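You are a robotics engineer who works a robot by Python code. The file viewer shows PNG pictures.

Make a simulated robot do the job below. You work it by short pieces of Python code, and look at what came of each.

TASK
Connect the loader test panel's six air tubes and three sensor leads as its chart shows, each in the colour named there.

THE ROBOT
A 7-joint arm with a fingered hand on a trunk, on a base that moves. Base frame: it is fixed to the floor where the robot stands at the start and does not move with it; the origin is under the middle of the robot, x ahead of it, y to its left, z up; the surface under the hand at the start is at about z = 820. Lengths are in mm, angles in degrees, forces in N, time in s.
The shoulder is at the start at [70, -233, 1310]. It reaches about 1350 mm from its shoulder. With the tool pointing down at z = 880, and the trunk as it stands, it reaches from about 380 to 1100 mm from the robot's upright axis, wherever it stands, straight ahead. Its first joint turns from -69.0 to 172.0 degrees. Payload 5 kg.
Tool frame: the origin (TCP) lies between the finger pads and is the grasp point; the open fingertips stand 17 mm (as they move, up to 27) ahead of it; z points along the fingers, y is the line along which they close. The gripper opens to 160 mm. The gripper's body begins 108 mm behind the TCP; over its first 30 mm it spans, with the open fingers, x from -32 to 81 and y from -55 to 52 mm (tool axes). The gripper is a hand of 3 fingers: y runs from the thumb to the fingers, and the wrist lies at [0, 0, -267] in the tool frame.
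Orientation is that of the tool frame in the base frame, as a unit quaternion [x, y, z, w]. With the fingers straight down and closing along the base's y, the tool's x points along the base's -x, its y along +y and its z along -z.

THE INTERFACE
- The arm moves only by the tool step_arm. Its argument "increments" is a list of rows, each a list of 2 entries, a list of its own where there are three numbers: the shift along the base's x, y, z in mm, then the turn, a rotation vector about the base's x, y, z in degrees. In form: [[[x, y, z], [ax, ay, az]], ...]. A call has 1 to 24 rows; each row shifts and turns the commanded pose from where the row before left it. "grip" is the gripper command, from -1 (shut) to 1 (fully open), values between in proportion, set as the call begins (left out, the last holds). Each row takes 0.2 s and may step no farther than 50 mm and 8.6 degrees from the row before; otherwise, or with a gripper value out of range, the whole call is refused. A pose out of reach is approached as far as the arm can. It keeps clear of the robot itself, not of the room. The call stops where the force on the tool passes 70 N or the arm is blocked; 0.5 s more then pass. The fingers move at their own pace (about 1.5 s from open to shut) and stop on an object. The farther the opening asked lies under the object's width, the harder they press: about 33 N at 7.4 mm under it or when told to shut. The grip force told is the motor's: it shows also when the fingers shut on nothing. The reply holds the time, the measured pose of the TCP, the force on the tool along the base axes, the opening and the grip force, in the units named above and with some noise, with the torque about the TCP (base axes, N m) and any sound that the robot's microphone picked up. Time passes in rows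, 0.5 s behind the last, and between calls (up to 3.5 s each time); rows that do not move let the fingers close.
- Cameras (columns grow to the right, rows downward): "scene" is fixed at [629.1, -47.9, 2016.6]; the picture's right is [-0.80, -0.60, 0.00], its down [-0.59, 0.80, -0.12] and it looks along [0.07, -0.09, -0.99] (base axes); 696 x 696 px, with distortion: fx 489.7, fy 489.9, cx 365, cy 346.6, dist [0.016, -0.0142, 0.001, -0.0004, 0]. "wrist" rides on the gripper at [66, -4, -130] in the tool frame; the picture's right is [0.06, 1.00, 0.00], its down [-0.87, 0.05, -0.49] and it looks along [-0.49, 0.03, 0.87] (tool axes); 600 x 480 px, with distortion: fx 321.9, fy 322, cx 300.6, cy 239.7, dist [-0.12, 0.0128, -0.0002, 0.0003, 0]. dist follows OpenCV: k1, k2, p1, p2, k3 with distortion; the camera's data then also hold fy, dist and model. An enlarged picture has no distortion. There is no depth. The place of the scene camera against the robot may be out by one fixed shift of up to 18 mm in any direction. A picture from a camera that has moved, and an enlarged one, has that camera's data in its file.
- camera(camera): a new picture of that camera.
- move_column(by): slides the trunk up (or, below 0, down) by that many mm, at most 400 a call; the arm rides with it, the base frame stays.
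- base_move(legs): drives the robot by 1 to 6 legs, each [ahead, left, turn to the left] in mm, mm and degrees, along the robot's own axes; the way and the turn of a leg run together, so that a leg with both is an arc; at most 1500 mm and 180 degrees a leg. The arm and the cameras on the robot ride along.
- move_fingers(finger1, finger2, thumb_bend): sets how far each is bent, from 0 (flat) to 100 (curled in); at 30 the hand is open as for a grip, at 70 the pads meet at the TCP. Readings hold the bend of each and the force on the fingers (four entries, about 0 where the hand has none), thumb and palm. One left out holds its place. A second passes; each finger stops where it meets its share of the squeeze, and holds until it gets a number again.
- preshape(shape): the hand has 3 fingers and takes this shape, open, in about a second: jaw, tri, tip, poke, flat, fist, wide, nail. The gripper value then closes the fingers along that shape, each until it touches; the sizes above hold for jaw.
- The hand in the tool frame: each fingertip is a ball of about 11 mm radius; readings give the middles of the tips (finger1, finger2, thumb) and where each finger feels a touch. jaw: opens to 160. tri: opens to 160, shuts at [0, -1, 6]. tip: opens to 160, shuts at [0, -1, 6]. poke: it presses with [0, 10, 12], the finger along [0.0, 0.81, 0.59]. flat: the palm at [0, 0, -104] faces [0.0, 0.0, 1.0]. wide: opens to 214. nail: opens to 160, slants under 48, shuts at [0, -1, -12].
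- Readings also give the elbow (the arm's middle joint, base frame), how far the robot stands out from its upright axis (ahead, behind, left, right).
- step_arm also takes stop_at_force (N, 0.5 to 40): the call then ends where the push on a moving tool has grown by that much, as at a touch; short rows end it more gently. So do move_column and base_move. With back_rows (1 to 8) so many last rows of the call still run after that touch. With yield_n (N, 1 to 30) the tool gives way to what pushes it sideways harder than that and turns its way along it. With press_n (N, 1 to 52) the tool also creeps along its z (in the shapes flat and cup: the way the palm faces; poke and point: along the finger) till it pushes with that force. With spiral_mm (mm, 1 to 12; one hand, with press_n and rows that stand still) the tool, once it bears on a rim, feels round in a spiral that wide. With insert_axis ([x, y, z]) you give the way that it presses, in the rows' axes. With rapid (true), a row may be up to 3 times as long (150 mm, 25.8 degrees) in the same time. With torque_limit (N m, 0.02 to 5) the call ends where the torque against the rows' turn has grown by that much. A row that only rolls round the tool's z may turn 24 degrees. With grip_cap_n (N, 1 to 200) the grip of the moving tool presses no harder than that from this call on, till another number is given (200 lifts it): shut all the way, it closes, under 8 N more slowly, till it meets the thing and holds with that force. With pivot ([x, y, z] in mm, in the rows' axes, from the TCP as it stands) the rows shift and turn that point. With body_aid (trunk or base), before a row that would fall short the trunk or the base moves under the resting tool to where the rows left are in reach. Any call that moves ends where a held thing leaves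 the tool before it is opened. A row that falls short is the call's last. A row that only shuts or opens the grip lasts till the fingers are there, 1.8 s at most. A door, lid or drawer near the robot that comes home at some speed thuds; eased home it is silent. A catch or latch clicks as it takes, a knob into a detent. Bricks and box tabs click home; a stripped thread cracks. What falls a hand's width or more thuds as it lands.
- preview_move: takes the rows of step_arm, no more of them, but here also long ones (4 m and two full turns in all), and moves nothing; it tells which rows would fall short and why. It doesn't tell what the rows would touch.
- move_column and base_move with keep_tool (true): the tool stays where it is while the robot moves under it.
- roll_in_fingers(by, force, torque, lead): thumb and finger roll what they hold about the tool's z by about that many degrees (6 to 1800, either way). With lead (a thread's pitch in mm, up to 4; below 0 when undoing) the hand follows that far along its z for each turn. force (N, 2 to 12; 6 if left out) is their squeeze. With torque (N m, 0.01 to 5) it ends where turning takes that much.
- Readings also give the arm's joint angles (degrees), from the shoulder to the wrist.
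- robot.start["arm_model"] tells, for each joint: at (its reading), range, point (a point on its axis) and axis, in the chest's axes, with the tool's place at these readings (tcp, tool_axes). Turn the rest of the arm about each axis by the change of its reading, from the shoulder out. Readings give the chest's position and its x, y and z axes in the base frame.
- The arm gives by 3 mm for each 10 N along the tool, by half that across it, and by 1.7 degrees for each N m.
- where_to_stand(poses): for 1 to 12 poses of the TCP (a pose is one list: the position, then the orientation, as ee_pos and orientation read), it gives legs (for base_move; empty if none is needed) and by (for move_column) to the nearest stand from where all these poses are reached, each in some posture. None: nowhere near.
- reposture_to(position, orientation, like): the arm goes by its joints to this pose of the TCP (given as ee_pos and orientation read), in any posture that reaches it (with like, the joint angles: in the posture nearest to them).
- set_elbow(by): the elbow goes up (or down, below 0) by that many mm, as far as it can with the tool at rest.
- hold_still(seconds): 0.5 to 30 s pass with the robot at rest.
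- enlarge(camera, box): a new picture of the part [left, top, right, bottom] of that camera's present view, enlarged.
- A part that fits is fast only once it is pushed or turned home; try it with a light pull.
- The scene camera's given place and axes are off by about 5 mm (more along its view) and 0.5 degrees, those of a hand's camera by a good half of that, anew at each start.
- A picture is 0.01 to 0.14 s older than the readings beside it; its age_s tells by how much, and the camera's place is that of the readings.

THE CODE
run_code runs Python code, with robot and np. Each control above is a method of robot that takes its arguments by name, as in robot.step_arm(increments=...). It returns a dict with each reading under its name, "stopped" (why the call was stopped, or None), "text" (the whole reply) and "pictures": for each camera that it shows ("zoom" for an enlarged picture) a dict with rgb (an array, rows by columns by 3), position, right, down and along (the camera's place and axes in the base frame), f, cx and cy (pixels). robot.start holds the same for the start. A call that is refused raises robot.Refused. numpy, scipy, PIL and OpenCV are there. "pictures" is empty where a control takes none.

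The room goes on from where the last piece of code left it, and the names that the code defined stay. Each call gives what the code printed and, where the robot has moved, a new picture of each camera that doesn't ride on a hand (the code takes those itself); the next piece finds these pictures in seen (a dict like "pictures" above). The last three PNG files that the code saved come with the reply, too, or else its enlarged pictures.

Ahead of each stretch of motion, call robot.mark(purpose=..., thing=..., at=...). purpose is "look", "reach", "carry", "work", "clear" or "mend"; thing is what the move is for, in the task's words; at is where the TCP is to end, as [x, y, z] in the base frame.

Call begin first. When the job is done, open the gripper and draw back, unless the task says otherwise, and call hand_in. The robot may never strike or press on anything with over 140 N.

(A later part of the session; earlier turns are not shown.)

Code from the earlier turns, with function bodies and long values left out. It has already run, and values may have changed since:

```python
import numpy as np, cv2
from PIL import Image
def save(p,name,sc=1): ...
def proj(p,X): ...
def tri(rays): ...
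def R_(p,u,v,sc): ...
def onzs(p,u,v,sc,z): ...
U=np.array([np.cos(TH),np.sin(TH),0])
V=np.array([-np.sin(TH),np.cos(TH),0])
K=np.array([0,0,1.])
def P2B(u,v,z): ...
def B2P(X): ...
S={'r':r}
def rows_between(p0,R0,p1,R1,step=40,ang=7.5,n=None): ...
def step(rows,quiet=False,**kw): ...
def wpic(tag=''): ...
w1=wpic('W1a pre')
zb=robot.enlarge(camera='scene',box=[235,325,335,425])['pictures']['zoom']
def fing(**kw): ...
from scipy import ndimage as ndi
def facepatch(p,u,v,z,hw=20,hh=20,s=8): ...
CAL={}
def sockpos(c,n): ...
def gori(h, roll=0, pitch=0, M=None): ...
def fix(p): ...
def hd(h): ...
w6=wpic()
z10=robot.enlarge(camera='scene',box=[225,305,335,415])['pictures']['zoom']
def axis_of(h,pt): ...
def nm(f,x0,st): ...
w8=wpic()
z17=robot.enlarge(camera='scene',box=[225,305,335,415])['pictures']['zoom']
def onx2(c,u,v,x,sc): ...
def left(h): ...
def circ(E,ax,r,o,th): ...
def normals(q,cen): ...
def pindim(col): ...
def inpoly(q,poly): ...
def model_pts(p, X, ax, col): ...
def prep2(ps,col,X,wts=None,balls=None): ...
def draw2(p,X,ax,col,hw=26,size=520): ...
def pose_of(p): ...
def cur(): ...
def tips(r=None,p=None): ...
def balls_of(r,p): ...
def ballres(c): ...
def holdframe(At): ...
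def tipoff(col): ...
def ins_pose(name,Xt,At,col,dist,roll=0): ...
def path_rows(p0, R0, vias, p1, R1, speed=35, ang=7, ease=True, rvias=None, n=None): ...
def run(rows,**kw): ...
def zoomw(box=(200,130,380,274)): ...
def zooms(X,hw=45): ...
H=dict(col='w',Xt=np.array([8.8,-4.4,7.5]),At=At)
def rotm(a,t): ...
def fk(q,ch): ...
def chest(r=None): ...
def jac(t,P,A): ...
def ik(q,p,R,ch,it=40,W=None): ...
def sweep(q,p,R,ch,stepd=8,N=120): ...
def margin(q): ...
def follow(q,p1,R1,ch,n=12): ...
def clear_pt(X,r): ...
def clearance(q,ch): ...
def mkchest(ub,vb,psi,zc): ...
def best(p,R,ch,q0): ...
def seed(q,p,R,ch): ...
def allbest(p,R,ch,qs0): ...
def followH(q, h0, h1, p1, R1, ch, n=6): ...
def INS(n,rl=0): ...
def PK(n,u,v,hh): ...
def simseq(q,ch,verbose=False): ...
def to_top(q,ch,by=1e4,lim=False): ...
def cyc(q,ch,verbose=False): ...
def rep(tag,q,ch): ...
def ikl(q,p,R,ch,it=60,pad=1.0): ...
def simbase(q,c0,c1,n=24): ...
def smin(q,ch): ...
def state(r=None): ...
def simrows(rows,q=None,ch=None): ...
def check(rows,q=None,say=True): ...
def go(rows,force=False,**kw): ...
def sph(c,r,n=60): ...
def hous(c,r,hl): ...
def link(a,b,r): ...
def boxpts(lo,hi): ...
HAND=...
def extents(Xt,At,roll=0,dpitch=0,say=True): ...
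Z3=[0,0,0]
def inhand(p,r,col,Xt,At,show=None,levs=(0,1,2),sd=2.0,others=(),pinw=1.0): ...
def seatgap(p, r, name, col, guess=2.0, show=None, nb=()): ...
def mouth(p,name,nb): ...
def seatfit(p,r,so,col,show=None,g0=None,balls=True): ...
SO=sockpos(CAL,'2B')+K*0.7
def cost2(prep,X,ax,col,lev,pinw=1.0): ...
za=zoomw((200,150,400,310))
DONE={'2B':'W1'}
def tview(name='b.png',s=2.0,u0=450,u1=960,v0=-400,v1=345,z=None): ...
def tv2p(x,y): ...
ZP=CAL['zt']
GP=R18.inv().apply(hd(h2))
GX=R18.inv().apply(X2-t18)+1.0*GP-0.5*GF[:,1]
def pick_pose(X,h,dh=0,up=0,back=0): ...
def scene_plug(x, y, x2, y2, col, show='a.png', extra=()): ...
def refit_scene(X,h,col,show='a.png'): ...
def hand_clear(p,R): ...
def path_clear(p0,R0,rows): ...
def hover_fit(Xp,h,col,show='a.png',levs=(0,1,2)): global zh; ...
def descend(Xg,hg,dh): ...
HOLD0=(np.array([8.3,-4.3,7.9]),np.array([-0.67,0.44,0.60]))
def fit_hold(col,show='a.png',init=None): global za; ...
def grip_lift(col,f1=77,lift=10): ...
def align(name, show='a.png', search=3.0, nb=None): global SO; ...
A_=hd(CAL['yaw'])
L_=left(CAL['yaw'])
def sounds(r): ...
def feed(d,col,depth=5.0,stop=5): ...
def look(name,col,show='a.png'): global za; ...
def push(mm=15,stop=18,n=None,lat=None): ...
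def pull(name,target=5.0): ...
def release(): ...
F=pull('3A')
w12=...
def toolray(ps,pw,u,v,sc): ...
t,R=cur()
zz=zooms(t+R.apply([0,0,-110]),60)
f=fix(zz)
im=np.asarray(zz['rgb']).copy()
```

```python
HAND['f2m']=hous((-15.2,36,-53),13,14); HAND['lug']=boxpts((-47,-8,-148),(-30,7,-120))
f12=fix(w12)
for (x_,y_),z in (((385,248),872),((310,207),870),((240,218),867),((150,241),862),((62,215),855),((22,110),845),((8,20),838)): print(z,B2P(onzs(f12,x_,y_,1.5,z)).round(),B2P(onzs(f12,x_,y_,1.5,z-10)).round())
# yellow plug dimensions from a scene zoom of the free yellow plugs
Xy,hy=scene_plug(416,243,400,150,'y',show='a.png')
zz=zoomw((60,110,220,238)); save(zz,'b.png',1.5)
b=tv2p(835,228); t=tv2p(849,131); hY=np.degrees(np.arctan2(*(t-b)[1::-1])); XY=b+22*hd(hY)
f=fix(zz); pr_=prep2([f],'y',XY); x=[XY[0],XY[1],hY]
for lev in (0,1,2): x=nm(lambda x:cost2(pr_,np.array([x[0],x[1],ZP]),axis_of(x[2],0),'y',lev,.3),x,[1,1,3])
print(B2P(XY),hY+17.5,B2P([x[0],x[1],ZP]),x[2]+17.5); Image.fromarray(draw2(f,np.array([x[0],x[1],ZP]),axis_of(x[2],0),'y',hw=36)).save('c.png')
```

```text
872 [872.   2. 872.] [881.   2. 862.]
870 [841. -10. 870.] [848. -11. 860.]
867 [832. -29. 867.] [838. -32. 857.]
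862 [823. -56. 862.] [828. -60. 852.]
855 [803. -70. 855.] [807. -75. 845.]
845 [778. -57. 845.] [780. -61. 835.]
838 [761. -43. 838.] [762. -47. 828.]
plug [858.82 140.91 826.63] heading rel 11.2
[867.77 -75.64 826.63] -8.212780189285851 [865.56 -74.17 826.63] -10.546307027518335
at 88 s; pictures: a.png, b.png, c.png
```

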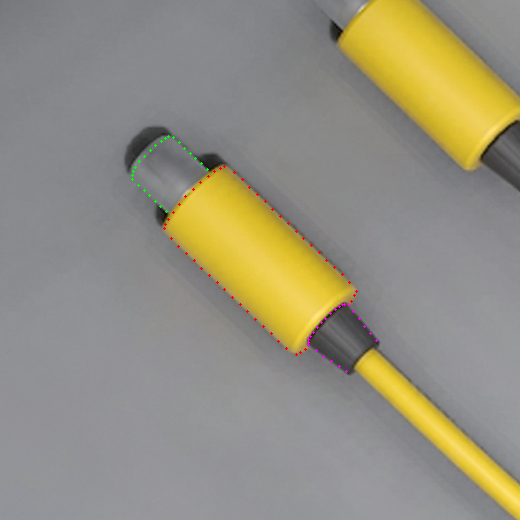

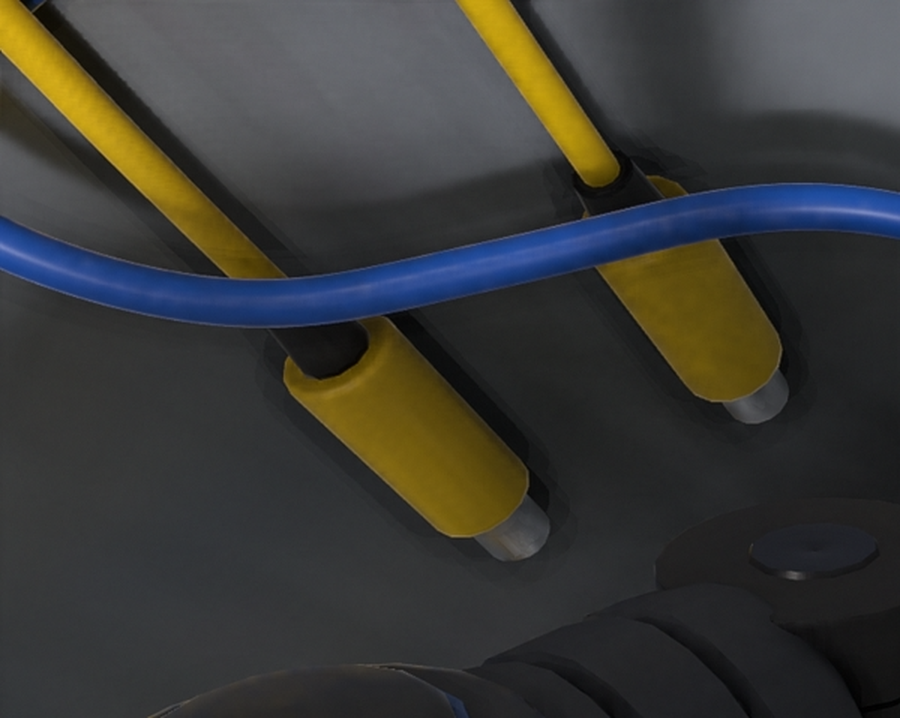

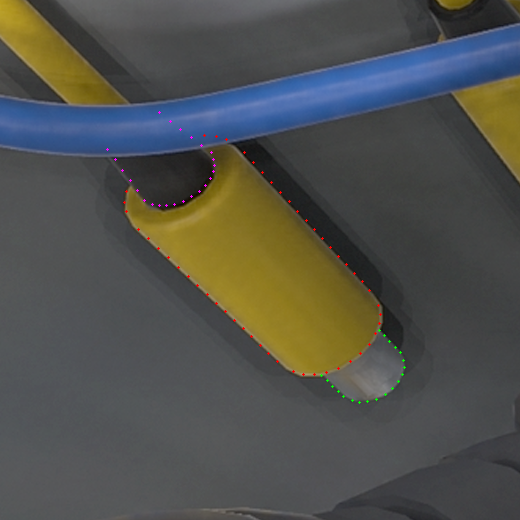

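```python
Xp=0.5*(XY+np.array([x[0],x[1],ZP])); h=0.5*(hY+x[2]); DH=-2
p0,R0=cur(); p1,R1=pick_pose(Xp,h,DH,up=24,back=2)
robot.mark(purpose='reach',thing='yellow sensor lead plug',at=pick_pose(Xp,h,DH)[0].tolist())
rows=path_rows(p0,R0,[p1+P2B(0,12,32)],p1,R1,speed=35); print(path_clear(p0,R0,rows))
r=go(rows); x=hover_fit(Xp,h,'y'); print(r['fingertips'])
```

```text
{'box': [29.0, 30.0, 32.0, 33.0, 33.0], 'wall': [284.0, 258.0, 235.0, 223.0, 221.0], 'tab': [81.0, 74.0, 59.0, 34.0, 22.0]}
sim: rows 5 margin 21 clear 121 ok True end [  33.  105. -126.   98.   25.  -28.  101.] elbow [ 625. -130. 1581.]
t 89.8 P [864.47 -84.67 862.5 ] F(uvz) [ 0.41  0.02 -0.1 ] M [0.06, -0.01, 0.01] open 26.3 gf 0.1 J [33.5, 105.0, -126.7, 98.3, 25.5, -27.8, 101.2] stop: None
hover fit: along,lateral,turn [-0.25 -0.51 -0.83] cost -0.567
[[14.4, 18.3, 6.3], [-14.9, -24.7, -53.2], [0.3, -19.0, -2.4]]
at 90 s; pictures: scene, a.png
```

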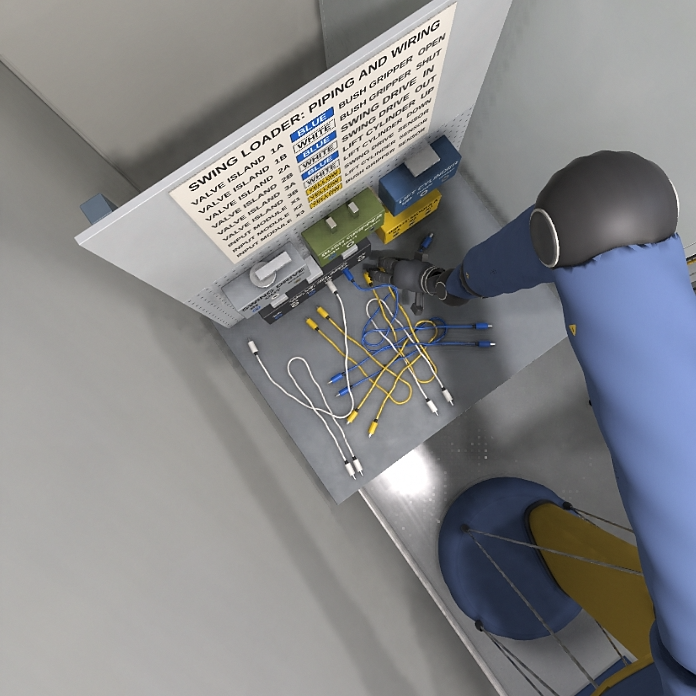

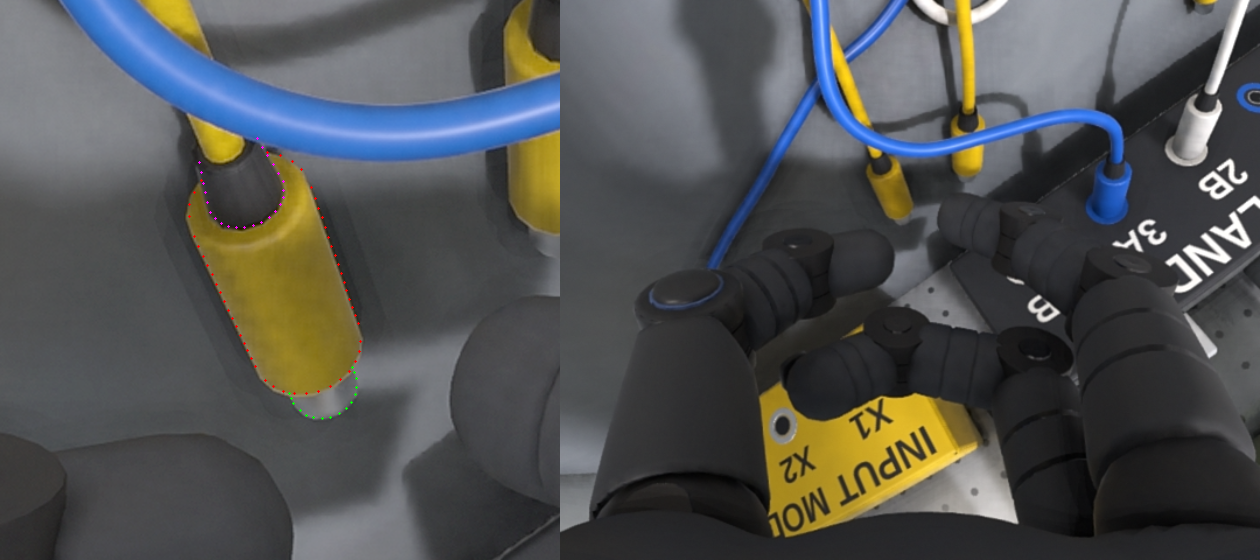

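```python
def descend(Xg,hg,dh,dz=0.0):
    pg,Rg=pick_pose(Xg,hg,dh,up=dz); p0,R0=cur()
    pa=pg+K*12; pb=pg+K*4
    rows=rows_between(p0,R0,pa,Rg,step=16,ang=6)+[[(pb-pa).tolist(),Z3],[(pg-pb).tolist(),Z3]]
    r=go(rows); ff=r['finger forces']
    print('z vs plan',round(cur()[0][2]-pg[2],1),'ff',ff,r.get('touch'))
    return r
Xg=Xp+x[1]*left(h)+0.5*x[0]*hd(h)
r=descend(Xg,h+x[2]*.5,DH)
save(zoomw((200,130,380,274)),'b.png',1.2)
robot.mark(purpose='carry',thing='yellow sensor lead to input module X3',at=ins_pose('X3',*HOLD0,'y',8)[0].tolist())
HOLD0=(np.array([8.3,-7.5,8.0]),np.array([-0.71,0.40,0.58]))
grip_lift('y'); print(S['r']['touch']); extents(H['Xt'],H['At'],0)
```

```text
sim: rows 3 margin 19 clear 132 ok True end [  34.  102. -128.   96.   26.  -29.  103.] elbow [ 634. -118. 1556.]
t 90.8 P [868.74 -80.59 837.8 ] F(uvz) [-0.2  -0.69  2.5 ] M [-0.1, 0.06, 0.02] open 25.6 gf 1.3 J [29.1, 101.8, -124.4, 95.8, 25.8, -28.2, 103.9] stop: None
z vs plan 0.3 ff [0.0, 0.0, 0.0, 0.0, 2.9, 0.0] [None, None, [5.1, -44.8, -5.7]]
t 91.8 bend [72.0, 100.0, 65.0] tips [[15.2, 7.5, 0.9], [-14.9, -24.7, -53.2], [0.0, -17.0, -2.5]] ff [16.1, 0.1, 0.0, 0.0, 20.6, 0.0] gf 18.1 F(uvz) [-3.45 -2.35  6.3 ] stop None
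t 92.7 P [868.73 -81.54 847.6 ] F(uvz) [-0.16  0.16  0.4 ] M [0.0, -0.01, 0.0] open 12.9 gf 14.4 J [29.1, 102.8, -123.8, 96.6, 25.5, -28.0, 103.5] stop: None
ff [13.5, 0.0, 0.1, 0.0, 16.1, 0.1] [[15.2, 7.5, 0.9], [-14.9, -24.7, -53.2], [0.0, -17.0, -2.5]]
hold [ 9.14 -4.66  7.96] [-0.68  0.47  0.56] cost -0.383 tip [889.87 -77.85 835.61] ax [1.   0.04 0.05]
[[11.9, 1.3, 7.6], None, [6.8, -10.4, 7.1]]
{'f1tip': (7.5, 9.0, 7.5, -3.0), 'f1d': (13.2, 31.0, 13.2, 16.4), 'f1mid': (8.1, 34.0, 8.1, 20.1), 'f1m': (1.2, 70.0, -10.5, 53.1), 'f2d': (5.2, 49.0, 5.2, 33.9), 'f2mid': (11.0, 79.0, 4.4, 37.5), 'f2m': (20.5, 77.0, -3.1, 59.3), 'f2p': (11.9, 79.0, None, 63.7), 'thtip': (6.0, 9.0, 6.0, -5.1), 'thd': (-9.7, 11.0, -9.7, -4.2), 'thmid': (-14.7, 15.0, -14.7, -0.7)}
at 93 s; pictures: scene, b.png, a.png
```

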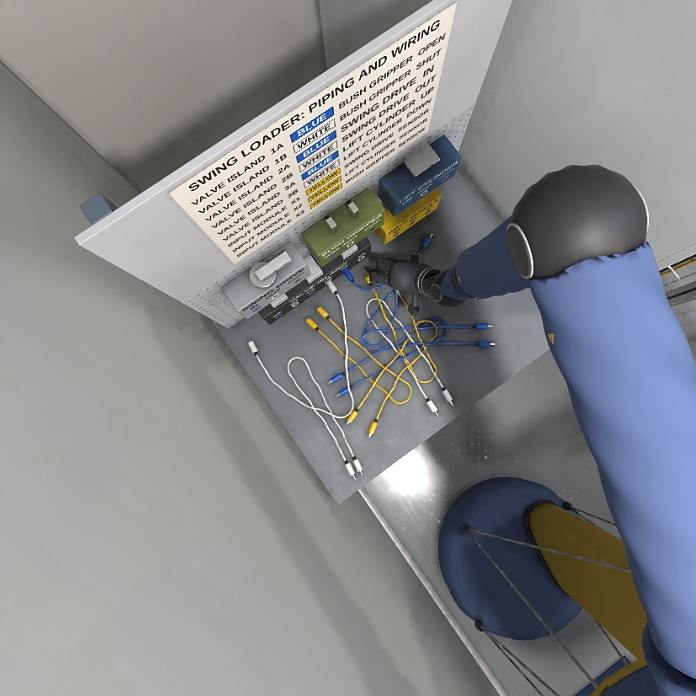

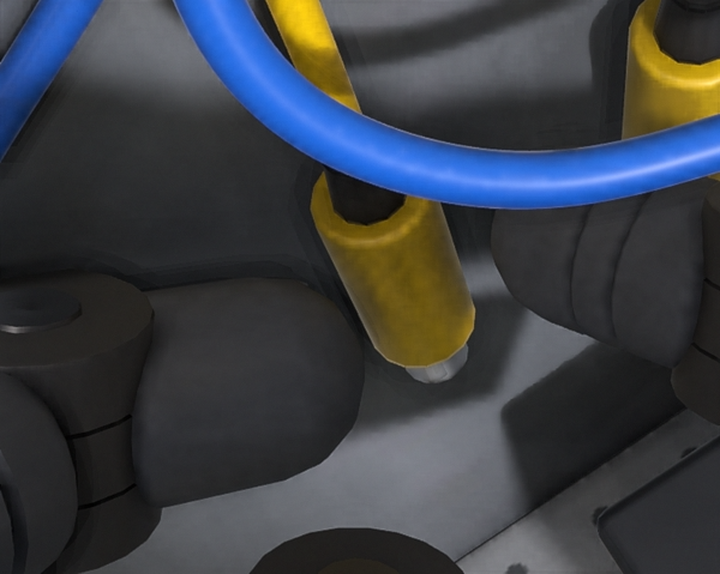

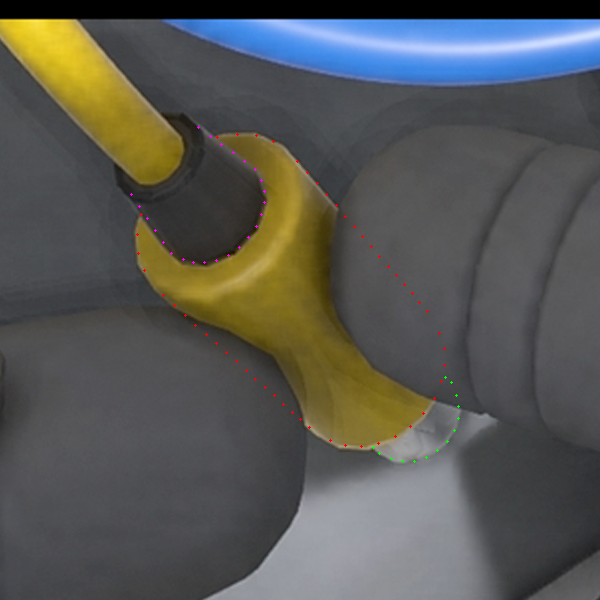

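```python
GX=GX+1.5*GP
def ins_pose(name,Xt,At,col,dist,roll=0,dp=0,dy=0):
    R=gori(CAL['yaw']+dy,roll,dp,holdframe(At)); a=hd(CAL['yaw'])
    tip=sockpos(CAL,name)-a*dist
    return tip-R.apply(Xt+At*tipoff(col)),R
p1,R1=ins_pose('X3',H['Xt'],H['At'],'y',8,roll=-18,dp=1); p0,R0=cur()
rows=path_rows(p0,R0,[p0+P2B(-3,-20,22),p1+P2B(-22,40,-4),p1+P2B(-20,-30,0),p1+P2B(-10,-10,0)],p1,R1,speed=30,ang=7,rvias=[(0.6,R1)])
print(path_clear(p0,R0,rows))
r=go(rows); state()
X,ax,d=align('X3')
```

```text
{'box': [30.0, 32.0, 34.0, 34.0, 34.0, 33.0, 32.0, 32.0, 19.0, 12.0], 'wall': [218.0, 205.0, 181.0, 157.0, 133.0, 109.0, 82.0, 56.0, 78.0, 85.0], 'tab': [22.0, 35.0, 39.0, 40.0, 42.0, 43.0, 45.0, 46.0, 46.0, 46.0]}
sim: rows 10 margin 19 clear 101 ok True end [  25.  107. -124.   95.   10.  -27.  103.] elbow [ 622. -123. 1605.]
t 95.3 P [ 885.6  -245.46  885.4 ] F(uvz) [0.11 0.98 0.6 ] M [0.01, -0.02, 0.0] open 12.7 gf 14.1 J [24.6, 106.5, -123.7, 95.2, 10.2, -27.4, 103.2] stop: None
J [24.6, 106.5, -123.7, 95.2, 10.2, -27.4, 103.2] elbow [ 616. -113. 1604.] cl 114 P [ 885.6  -245.46  885.4 ] base [-137.3, 61.5, 63.1] ff [13.3, 0.0, 0.1, 0.0, 15.4, 0.0] stop None []
hold [ 9.15 -4.75  8.46] [-0.71  0.49  0.51] cost -0.425 tip [ 904.66 -245.84  874.15] ax [1.   0.03 0.08]
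socket off [0.   0.5  0.41] q 58  socket-tip (along,left,up) [ 7.85  2.2  -0.47] yaw,pitch [1.2 4.7]
at 95 s; pictures: scene, a.png
```

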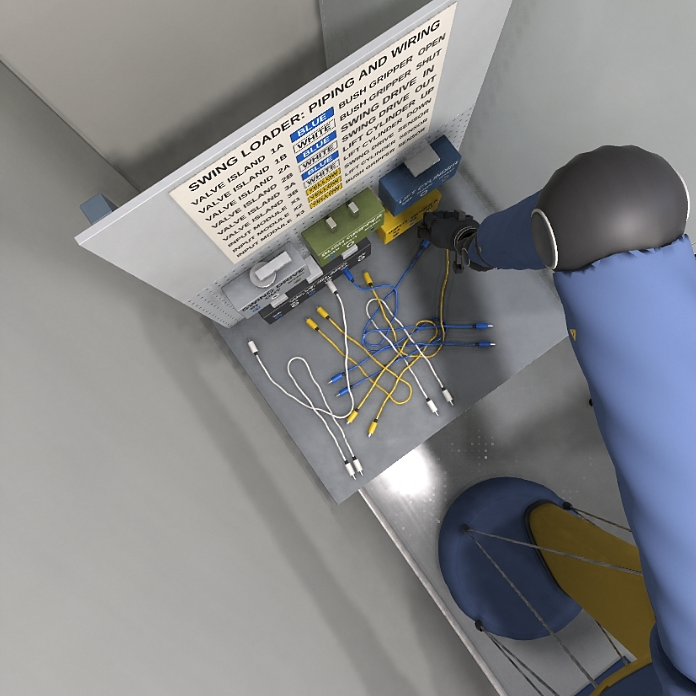

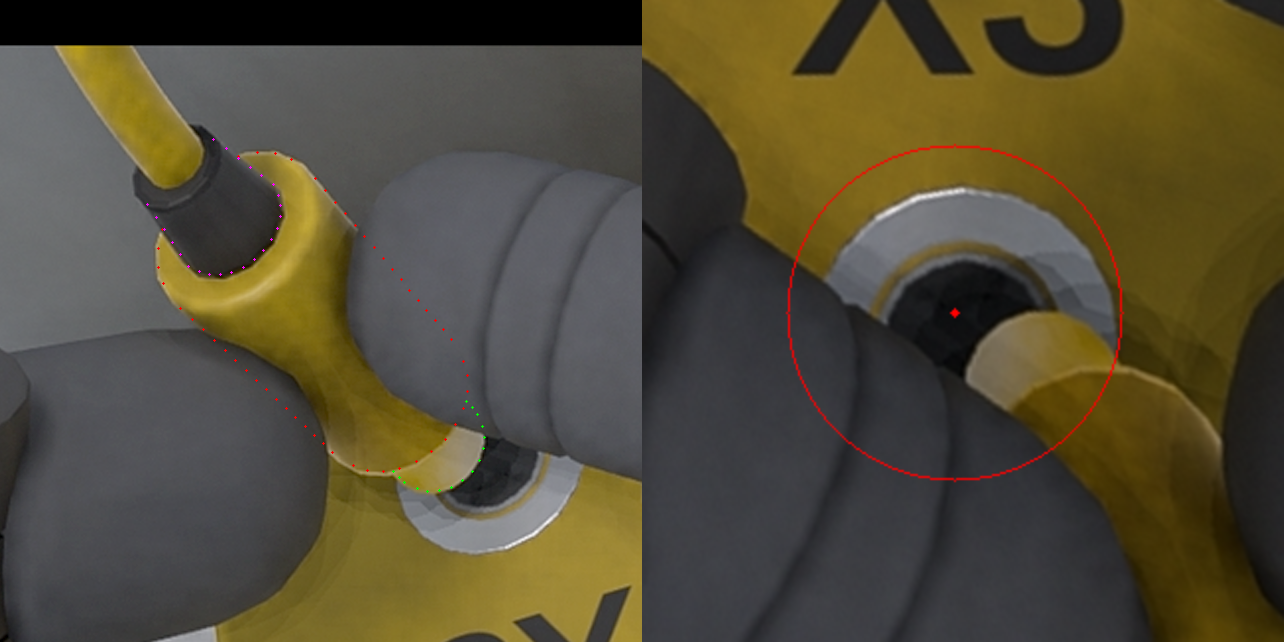

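```python
def occl_mask(f,u,v,z,pose,r,plug=None,hw=20,s=8):
    t,R=pose; m=np.ones((2*hw*s+1,)*2,np.uint8); o=f['position']
    def put(P):
        d=P-o; k=(u-o@U)/(d@U); Q=o+d*k[:,None]; xy=np.stack([(v-Q@V+hw)*s,(z-Q[:,2]+hw)*s],1)
        cv2.fillConvexPoly(m,cv2.convexHull(np.clip(xy,-3000,3000).astype(np.int32)),0)
    ft=np.array(r['fingertips'])
    put(t+R.apply(np.vstack([sph(ft[0],11.5),sph(ft[0]+[0,24,-18],13)]))); put(t+R.apply(np.vstack([sph(ft[2],12.5),sph(ft[2]+[0,-24,-19],14)])))
    if plug is not None:
        X,ax,col=plug; pr,pl_=pindim(col)
        put(np.vstack([sph(X-ax*12,7.6),sph(X+ax*9,7.6)])); put(np.vstack([sph(X+ax*14,pr+.7),sph(X+ax*(14+pl_-2),pr+.7)]))
    return m
RAD={'t':(9.7,6.1,4.35,3.7),'s':(9.45,6.0,5.3,4.7)}
def findsock2(p,name,plug=None,search=3.0,r=None):
    f=fix(p); s=B2P(sockpos(CAL,name)); im=facepatch(f,*s); m=occl_mask(f,*s,pose_of(p),r or S['r'],plug).astype(np.float32)
    g=np.log(im.astype(np.float32)+10); rad=np.array(RAD['s' if name in('X1','X2','X3','SS','GS','LS') else 't'])*8
    th=np.linspace(0,2*np.pi,90,endpoint=False); cs,sn=np.cos(th),np.sin(th)
    def mk(sg):
        gx=ndi.gaussian_filter(g,(sg,sg,0),order=(0,1,0))*sg; gy=ndi.gaussian_filter(g,(sg,sg,0),order=(1,0,0))*sg
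        def sc(d):
            rr=rad[:,None]*(d[2] if len(d)>2 else 1)
            x=(160+d[0]+rr*cs).astype(np.float32); y=(160+d[1]+rr*sn).astype(np.float32)
            a=cv2.remap(gx,x,y,cv2.INTER_LINEAR)*cs[None,:,None]+cv2.remap(gy,x,y,cv2.INTER_LINEAR)*sn[None,:,None]
            a=np.sign(a)*np.abs(a)**.7*cv2.remap(m,x,y,cv2.INTER_LINEAR)[...,None]
            return -np.sum(np.linalg.norm(a.mean(1),axis=1)*np.array([1.5,1,.7,.7]))
        return sc
    sc=mk(2.0); G=np.arange(-search*8,search*8+1,2); b=min((sc((a,c)),a,c) for a in G for c in G)
    sc=mk(1.3); d=nm(sc,b[1:],[1.5,1.5])
    im=(255*(im/255.)**.7*(0.6+0.4*m[...,None])).astype(np.uint8); im=cv2.resize(im,(642,642))
    for rr in rad[:2]:
        for a in th[::3]: cv2.circle(im,(int(round(2*(160.25+d[0]+rr*np.cos(a)))),int(round(2*(160.25+d[1]+rr*np.sin(a))))),1,(255,0,0),-1)
    return P2B(s[0],s[1]-d[0]/8,s[2]-d[1]/8),-sc(d),im
def align(name,show='a.png',search=3.0,refit=True):
    global SO
    if refit: fit_hold(H['col'],show=None,init=(H['Xt'],H['At']))
    X,ax=H['X'],H['ax']; f=fix(za); s=sockpos(CAL,name)
    SO,q,im=findsock2(za,name,(X,ax,H['col']),search)
    tip=X+ax*tipoff(H['col']); d=SO-tip
    print('socket off',B2P(SO-s),'q',round(q,2),' socket-tip (along,left,up)',np.round([d@A_,d@L_,d[2]],2),'yaw,pitch',np.round(np.degrees([np.arcsin(ax@L_),np.arcsin(ax[2])]),1))
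    t,R=pose_of(za); Q=R.apply(np.vstack(list(HAND.values()))-H['Xt']); fw=Q@A_; print('knuckles ahead of plug centre: below box top',round(fw[Q[:,2]<58].max(),1),'below 78',round(fw[Q[:,2]<78].max(),1))
    if show: Image.fromarray(np.hstack([draw2(f,X,ax,H['col'],hw=26,size=642),im])).save(show)
    return X,ax,d
X,ax,d=align('X3',refit=False)
```

```text
socket off [ 0.   -0.17 -1.06] q 0.76  socket-tip (along,left,up) [ 7.84  1.53 -1.94] yaw,pitch [1.2 4.7]
knuckles ahead of plug centre: below box top 12.4 below 78 18.4
at 95 s; pictures: a.png
```

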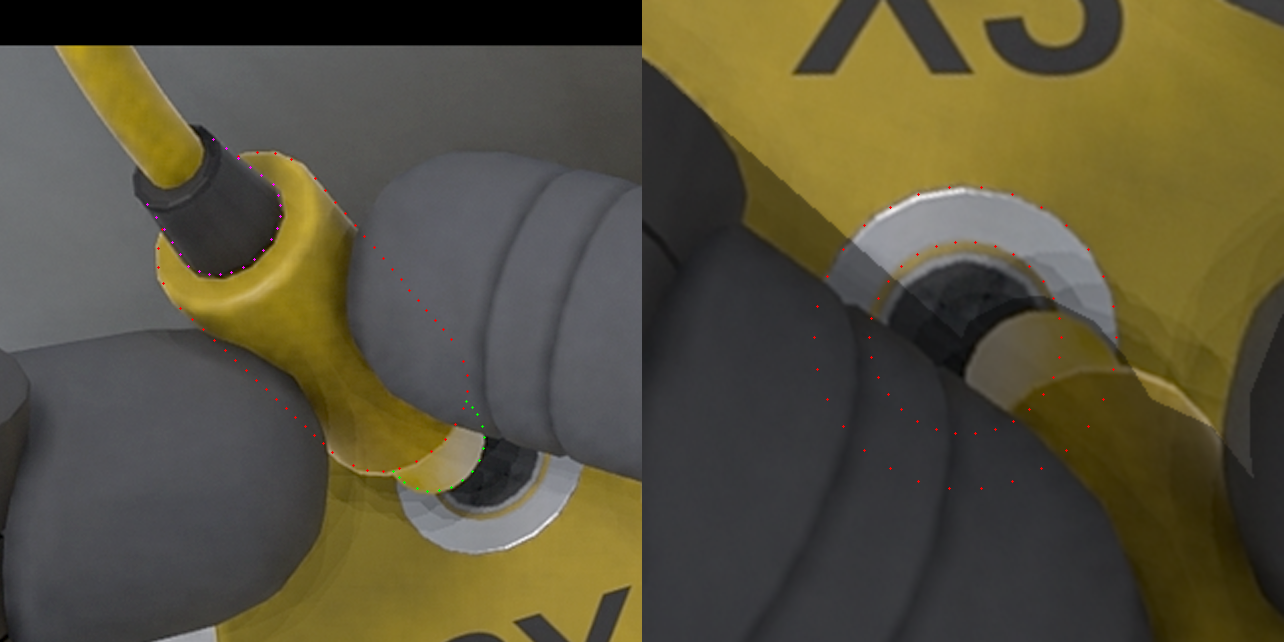

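```python
def feed(d,col,depth=4.5,stop=5,dpitch=0.):
    # dpitch: how much of the plug's upward pitch is taken out by turning the hand; the rest by the hole
    X,ax=H['X'],H['ax']; t0,R0=pose_of(za); tip=X+ax*tipoff(col)
    yaw=np.degrees(np.arcsin(ax@L_)); pit=np.degrees(np.arcsin(ax[2]))
    rv=-K*yaw+L_*dpitch; rest=np.radians(pit-dpitch); lift=K*rest*(tipoff(col)-2)
    al=d@A_; lat=d-A_*al; first=max(al-2.5,0.3)
    rows=[[(lat*.7+A_*first*.5).tolist(),(rv*.7).tolist()],[(lat*.3+A_*first*.5).tolist(),(rv*.3).tolist()]]
    rem=al-first+1.8; n=int(np.ceil(rem/1.5)); rows+=[[(A_*rem/n).tolist(),Z3]]*n
    rows+=[[(A_*(depth-1.8)/2+lift/2).tolist(),Z3]]*2
    r=step(rows,stop_at_force=stop,pivot=(tip-t0).tolist())
    t,R=cur(); mv=t+R.apply(R0.inv().apply(tip-t0))-tip; print('moved',np.round([mv@A_,mv@L_,mv[2]],1),'depth',round(mv@A_-al,1),sounds(r),'ff',r['finger forces'])
    return mv@A_-al
def look(name,col,show='a.png'):
    global za
    za=zoomw((200,150,400,310)); f=fix(za); s=sockpos(CAL,name); t,R=pose_of(za)
    Xs,q,im=findsock2(za,name,(t+R.apply(H['Xt']),R.apply(H['At']),col),2.5)
    x,X,ax=seatfit(za,S['r'],Xs,col)
    print('  socket off',B2P(Xs-s),'gap,yaw,pitch',x[:3],'inhand',R.inv().apply(X-t),R.inv().apply(ax))
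    if show: Image.fromarray(np.hstack([draw2(f,X,ax,col,hw=24,size=642),im])).save(show)
    return x,X,ax
robot.mark(purpose='work',thing='yellow sensor lead into input module X3',at=(cur()[0]+A_*18).tolist())
dep=feed(d,'y',dpitch=1.0); look('X3','y')
```

```text
t 100.6 P [ 895.26 -242.51  883.7 ] F(uvz) [-3.69  0.72 -3.2 ] M [0.02, 0.05, -0.02] open 12.3 gf 15.4 J [25.0, 106.5, -122.4, 93.5, 7.3, -24.6, 104.9] stop: None
moved [10.5  3.5 -3.5] depth 2.7 [] ff [14.9, 0.0, 0.0, 0.0, 16.2, 0.0]
  socket off [ 0.    0.4  -2.18] gap,yaw,pitch [ 7.66 -1.26  6.44] inhand [ 9.17 -5.85  9.  ] [-0.74  0.48  0.47]
at 101 s; pictures: scene, a.png
```

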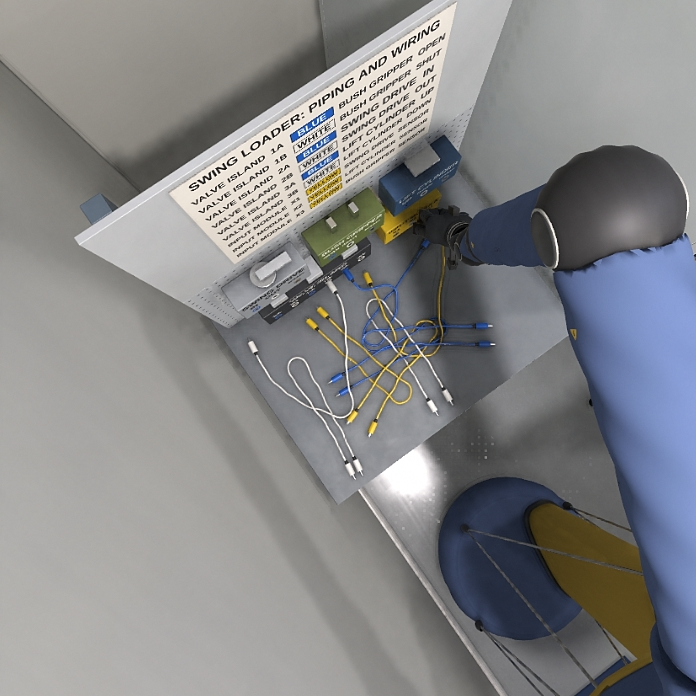

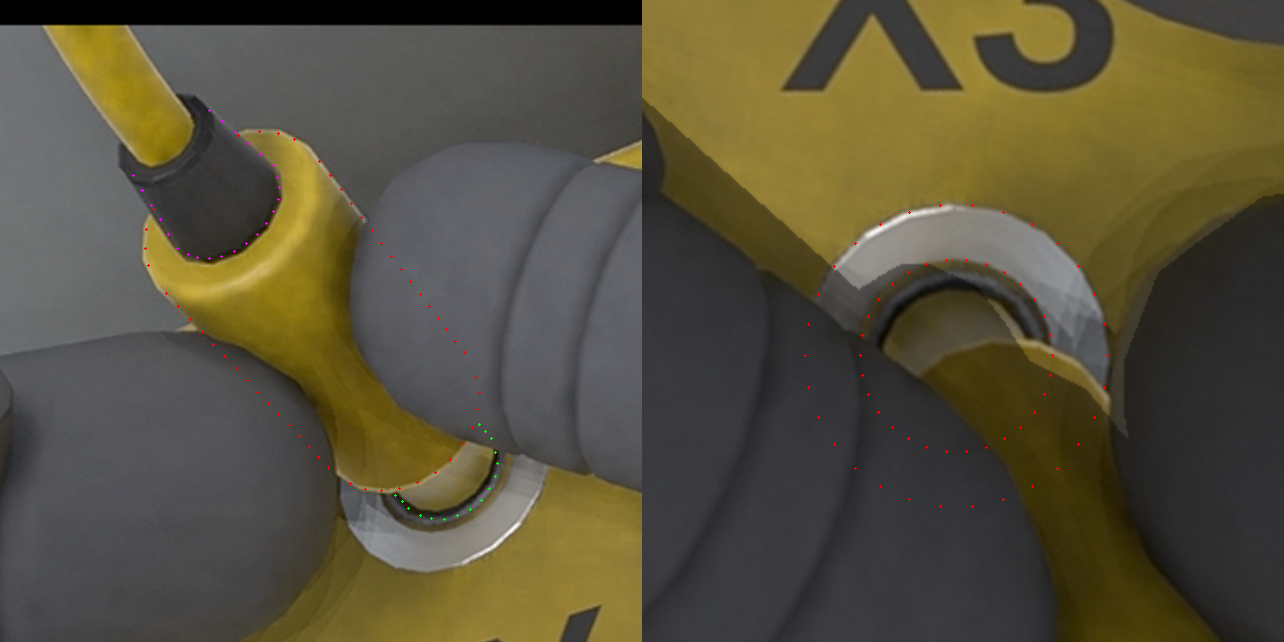

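```python
r=step([[(K*1.3+A_*0.3-L_*0.1).tolist(),Z3]]*2)
x,X,ax=look('X3','y',show='b.png')
snap=push(12,stop=18,lat=K*np.radians(x[2])*20*0.8); look('X3','y')
```

```text
t 101.2 P [ 896.48 -241.4   885.9 ] F(uvz) [-4.51  0.67 -2.9 ] M [0.07, 0.06, 0.0] open 12.4 gf 15.5 J [25.0, 106.8, -122.2, 93.6, 7.2, -24.4, 104.8] stop: None
  socket off [ 0.   -0.23  0.29] gap,yaw,pitch [ 6.75 -2.48  1.94] inhand [ 9.92 -6.09  7.84] [-0.71  0.45  0.54]
t 103.0 P [ 904.38 -238.17  887.9 ] F(uvz) [-9.82  6.87  0.6 ] M [0.04, -0.22, 0.28] open 12.1 gf 12.7 J [25.0, 106.7, -121.9, 92.4, 7.1, -23.2, 104.7] stop: None
moved [6.  3.  1.8] [] ff [17.0, 4.7, 0.0, 0.0, 4.8, 0.0] [15.2, 2.0, -1.3] [0.5, -20.7, -2.6]
  socket off [0.   0.02 2.55] gap,yaw,pitch [ 9.74 -8.35 -3.35] inhand [ 14.47 -10.76   0.88] [-0.7   0.34  0.62]
at 103 s; pictures: scene, b.png, a.png
```

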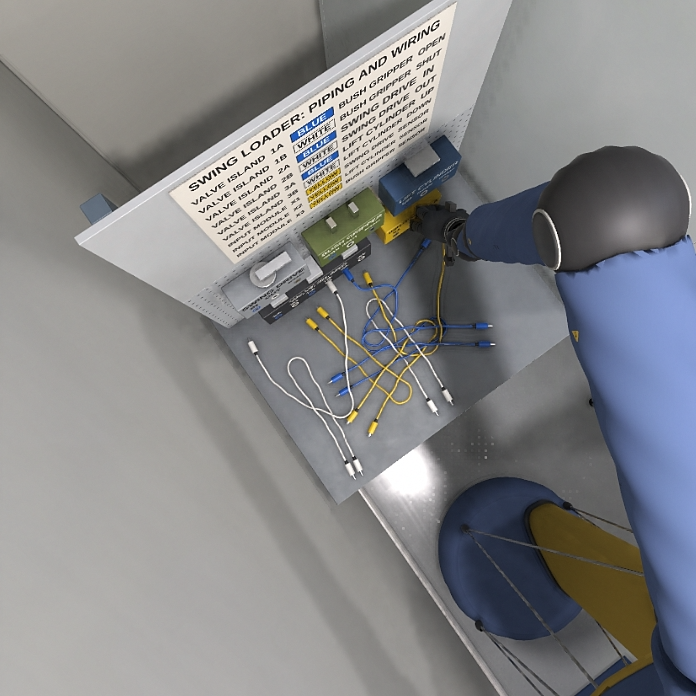

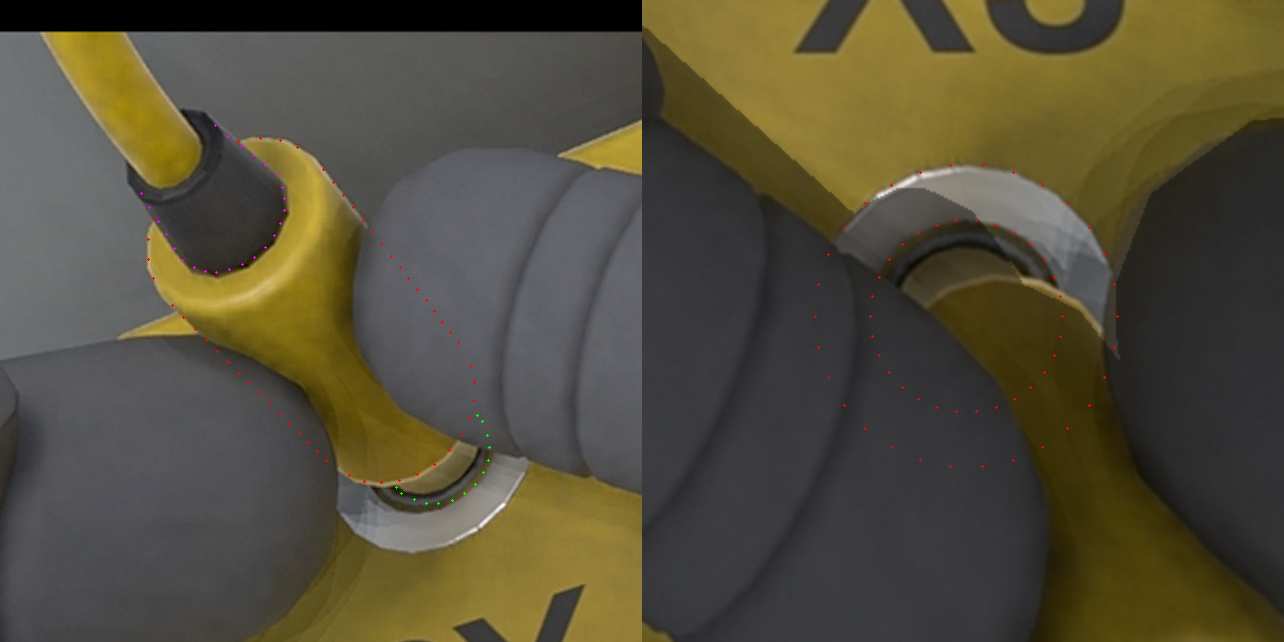

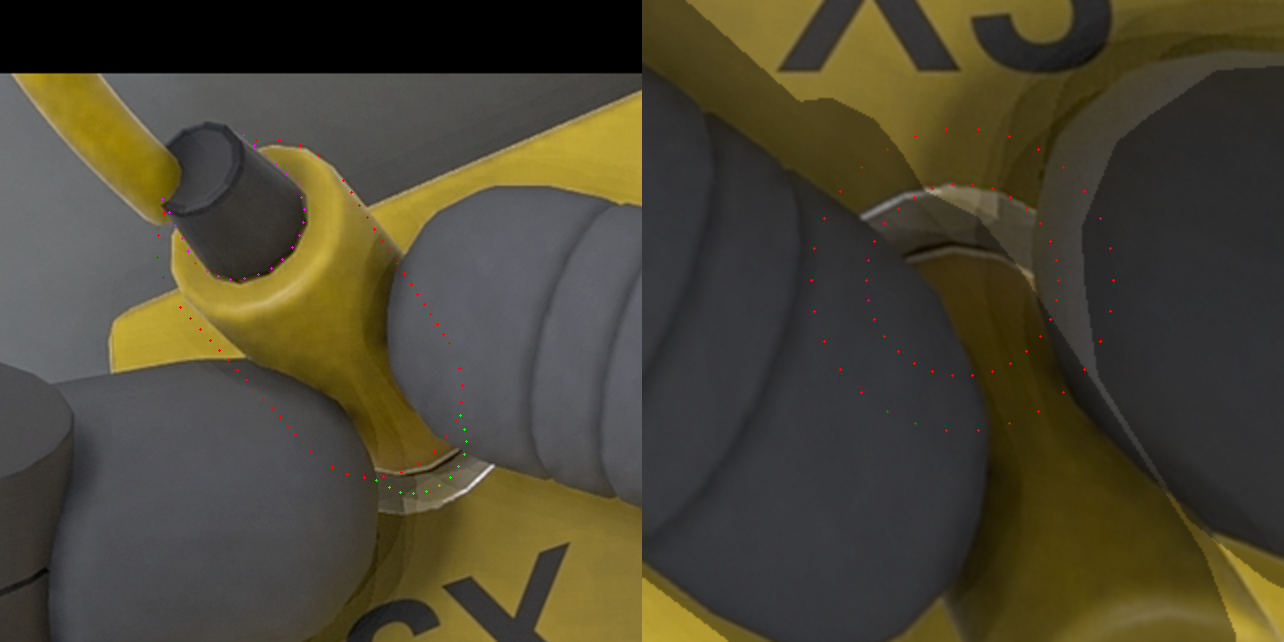

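```python
r=S['r']; print(r['text']); t,R=cur()
print([None if q is None else B2P(t+R.apply(q)) for q in r['touch']], B2P(sockpos(CAL,'X3')))
save(wpic(),'a.png',1.6); save(zooms(sockpos(CAL,'X3'),45),'b.png',1.3)
Q=t+R.apply(np.vstack(list(HAND.values()))); 
for k,Pp in HAND.items():
    Q=B2P(t+R.apply(Pp)); i=np.argmax(Q[:,0]); 
    if Q[i,0]>895: print(k,Q[i],Q[Q[:,2]<932,0].max() if (Q[:,2]<932).any() else None)
```

```text
clock: 103.0
ee_pos: [790.9, -499.1, 887.9]
orientation: [0.397, 0.866, -0.042, 0.302]
contact_force: [-7.3, 9.5, 0.6]
moment: [0.04, -0.22, 0.28]
opening: 12.1
grip_force: 12.7
shape: fingers
bend: [74.0, 100.0, 62.0]
finger forces: [17.0, 4.7, 0.0, 0.0, 4.8, 0.0]
fingertips: [[15.2, 2.0, -1.3], [-14.9, -26.1, -53.9], [0.5, -20.7, -2.6]]
touch: [[9.6, -2.0, 9.1], [-17.0, 27.4, -33.9], [6.9, -16.0, 5.5]]
joint angles: [25.0, 106.7, -121.9, 92.4, 7.1, -23.2, 104.7]
elbow: [554.5, -295.6, 1607.4]
joints allow a turn about the tool's z of: [130.0, -290.0]
trunk travel left (down, up): [-890.0, 50.0]
robot x, y, heading: [-137.4, 61.5, 63.1]
stands out: [280.0, 280.0, 280.0, 1102.0]
chest position: [-129.2, 58.4, 1496.3]
chest axes: [[0.4543, 0.8909, -0.0001], [-0.8909, 0.4542, 0.0064], [0.0057, -0.0028, 1.0]]
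stops so far: 1
[array([ 904.83, -235.69,  875.01]), array([ 912.4 , -216.54,  929.76]), array([ 897.99, -248.54,  877.07])] [ 912.49 -244.1   873.27]
f1tip [ 910.8  -222.9   880.81] 910.8007743025225
f1d [ 916.58 -205.31  898.27] 916.5805875836319
f1mid [ 911.53 -201.38  900.07] 911.532699945765
f1m [ 904.56 -185.98  932.89] 903.8851814296296
f1p [ 898.01 -181.45  934.58] 896.7715995089385
f2tip [ 901.43 -241.19  930.71] 901.4329256898385
f2d [ 907.92 -244.8   929.18] 907.920515621006
f2mid [ 913.98 -205.19  948.12] 907.2812352107624
f2m [ 923.47 -207.06  946.3 ] 904.5602445537339
f2p [ 914.94 -204.97  948.29] None
thtip [ 909.02 -248.92  888.35] 909.0238046524191
at 103 s; pictures: a.png, b.png
```

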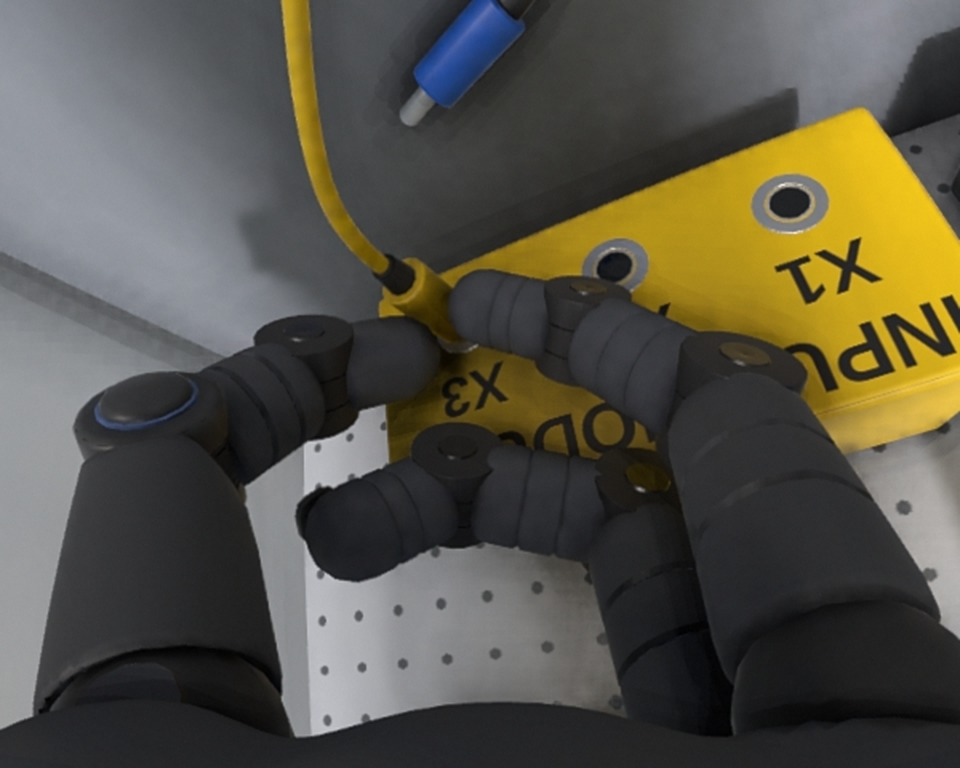

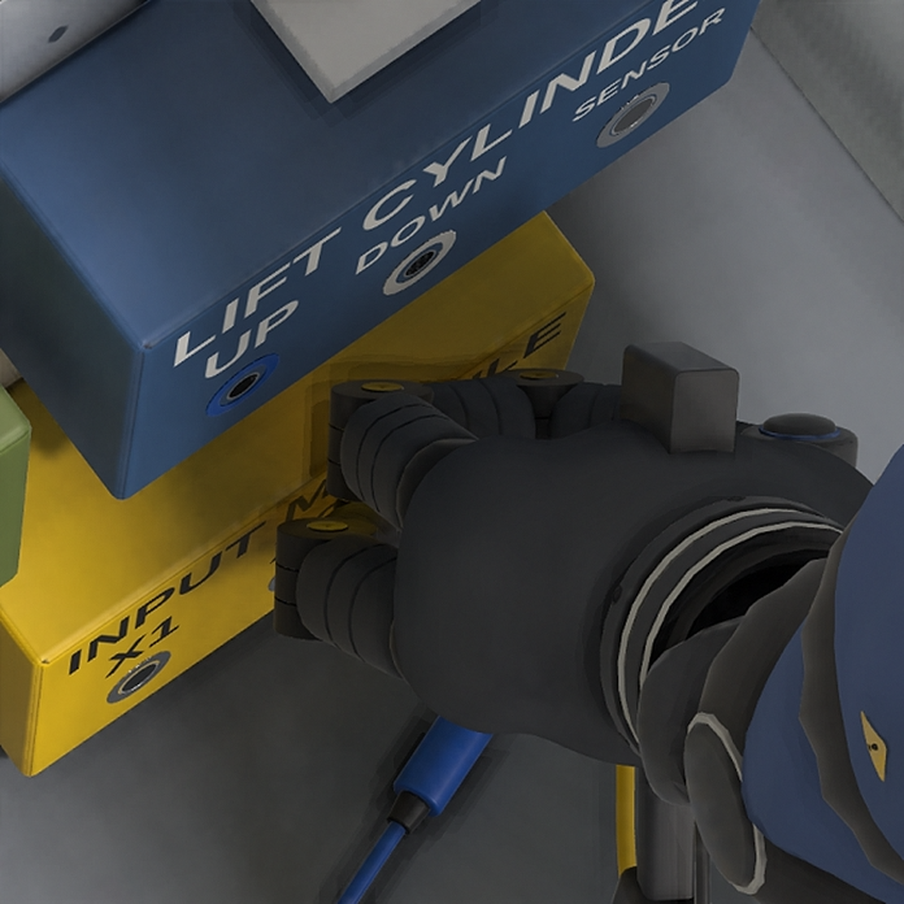

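```python
robot.mark(purpose='mend',thing='yellow sensor lead in input module X3',at=(cur()[0]-A_*12).tolist())
r=step([[(-A_*2.2+L_*0.5).tolist(),Z3]]*2); print(r['finger forces'])
r=fing(finger1=66,thumb_bend=60)
za=zoomw((200,150,400,310)); t,R=pose_of(za); s=sockpos(CAL,'X3')
Xs,q,im=findsock2(za,'X3',(s-A_*18,A_,'y'),2.0); x,X,ax=seatfit(za,S['r'],Xs,'y'); print(B2P(Xs-s),x,R.inv().apply(X-t),R.inv().apply(ax))
Image.fromarray(np.hstack([draw2(fix(za),X,ax,'y',hw=24,size=642),im])).save('a.png')
```

```text
t 104.1 P [ 904.48 -241.49  890.  ] F(uvz) [-4.89  2.55  3.1 ] M [0.01, 0.06, 0.02] open 11.7 gf 15.0 J [24.9, 106.8, -122.0, 92.7, 7.1, -23.7, 104.8] stop: None
[17.1, 0.1, 0.1, 0.1, 13.1, 0.0]
t 105.2 bend [68.0, 100.0, 61.0] tips [[14.5, 14.6, 4.7], [-15.2, -24.8, -53.4], [-0.1, -24.9, -0.4]] ff [14.2, 0.0, 0.0, 0.0, 0.0, 0.0] gf 7.4 F(uvz) [-15.01  -4.94   0.4 ] stop None
[ 0.   -0.05 -0.57] [ 3.18  0.29  3.24 -0.03  0.04] [12.12 -4.75 11.48] [-0.71  0.49  0.51]
at 105 s; pictures: scene, a.png
```

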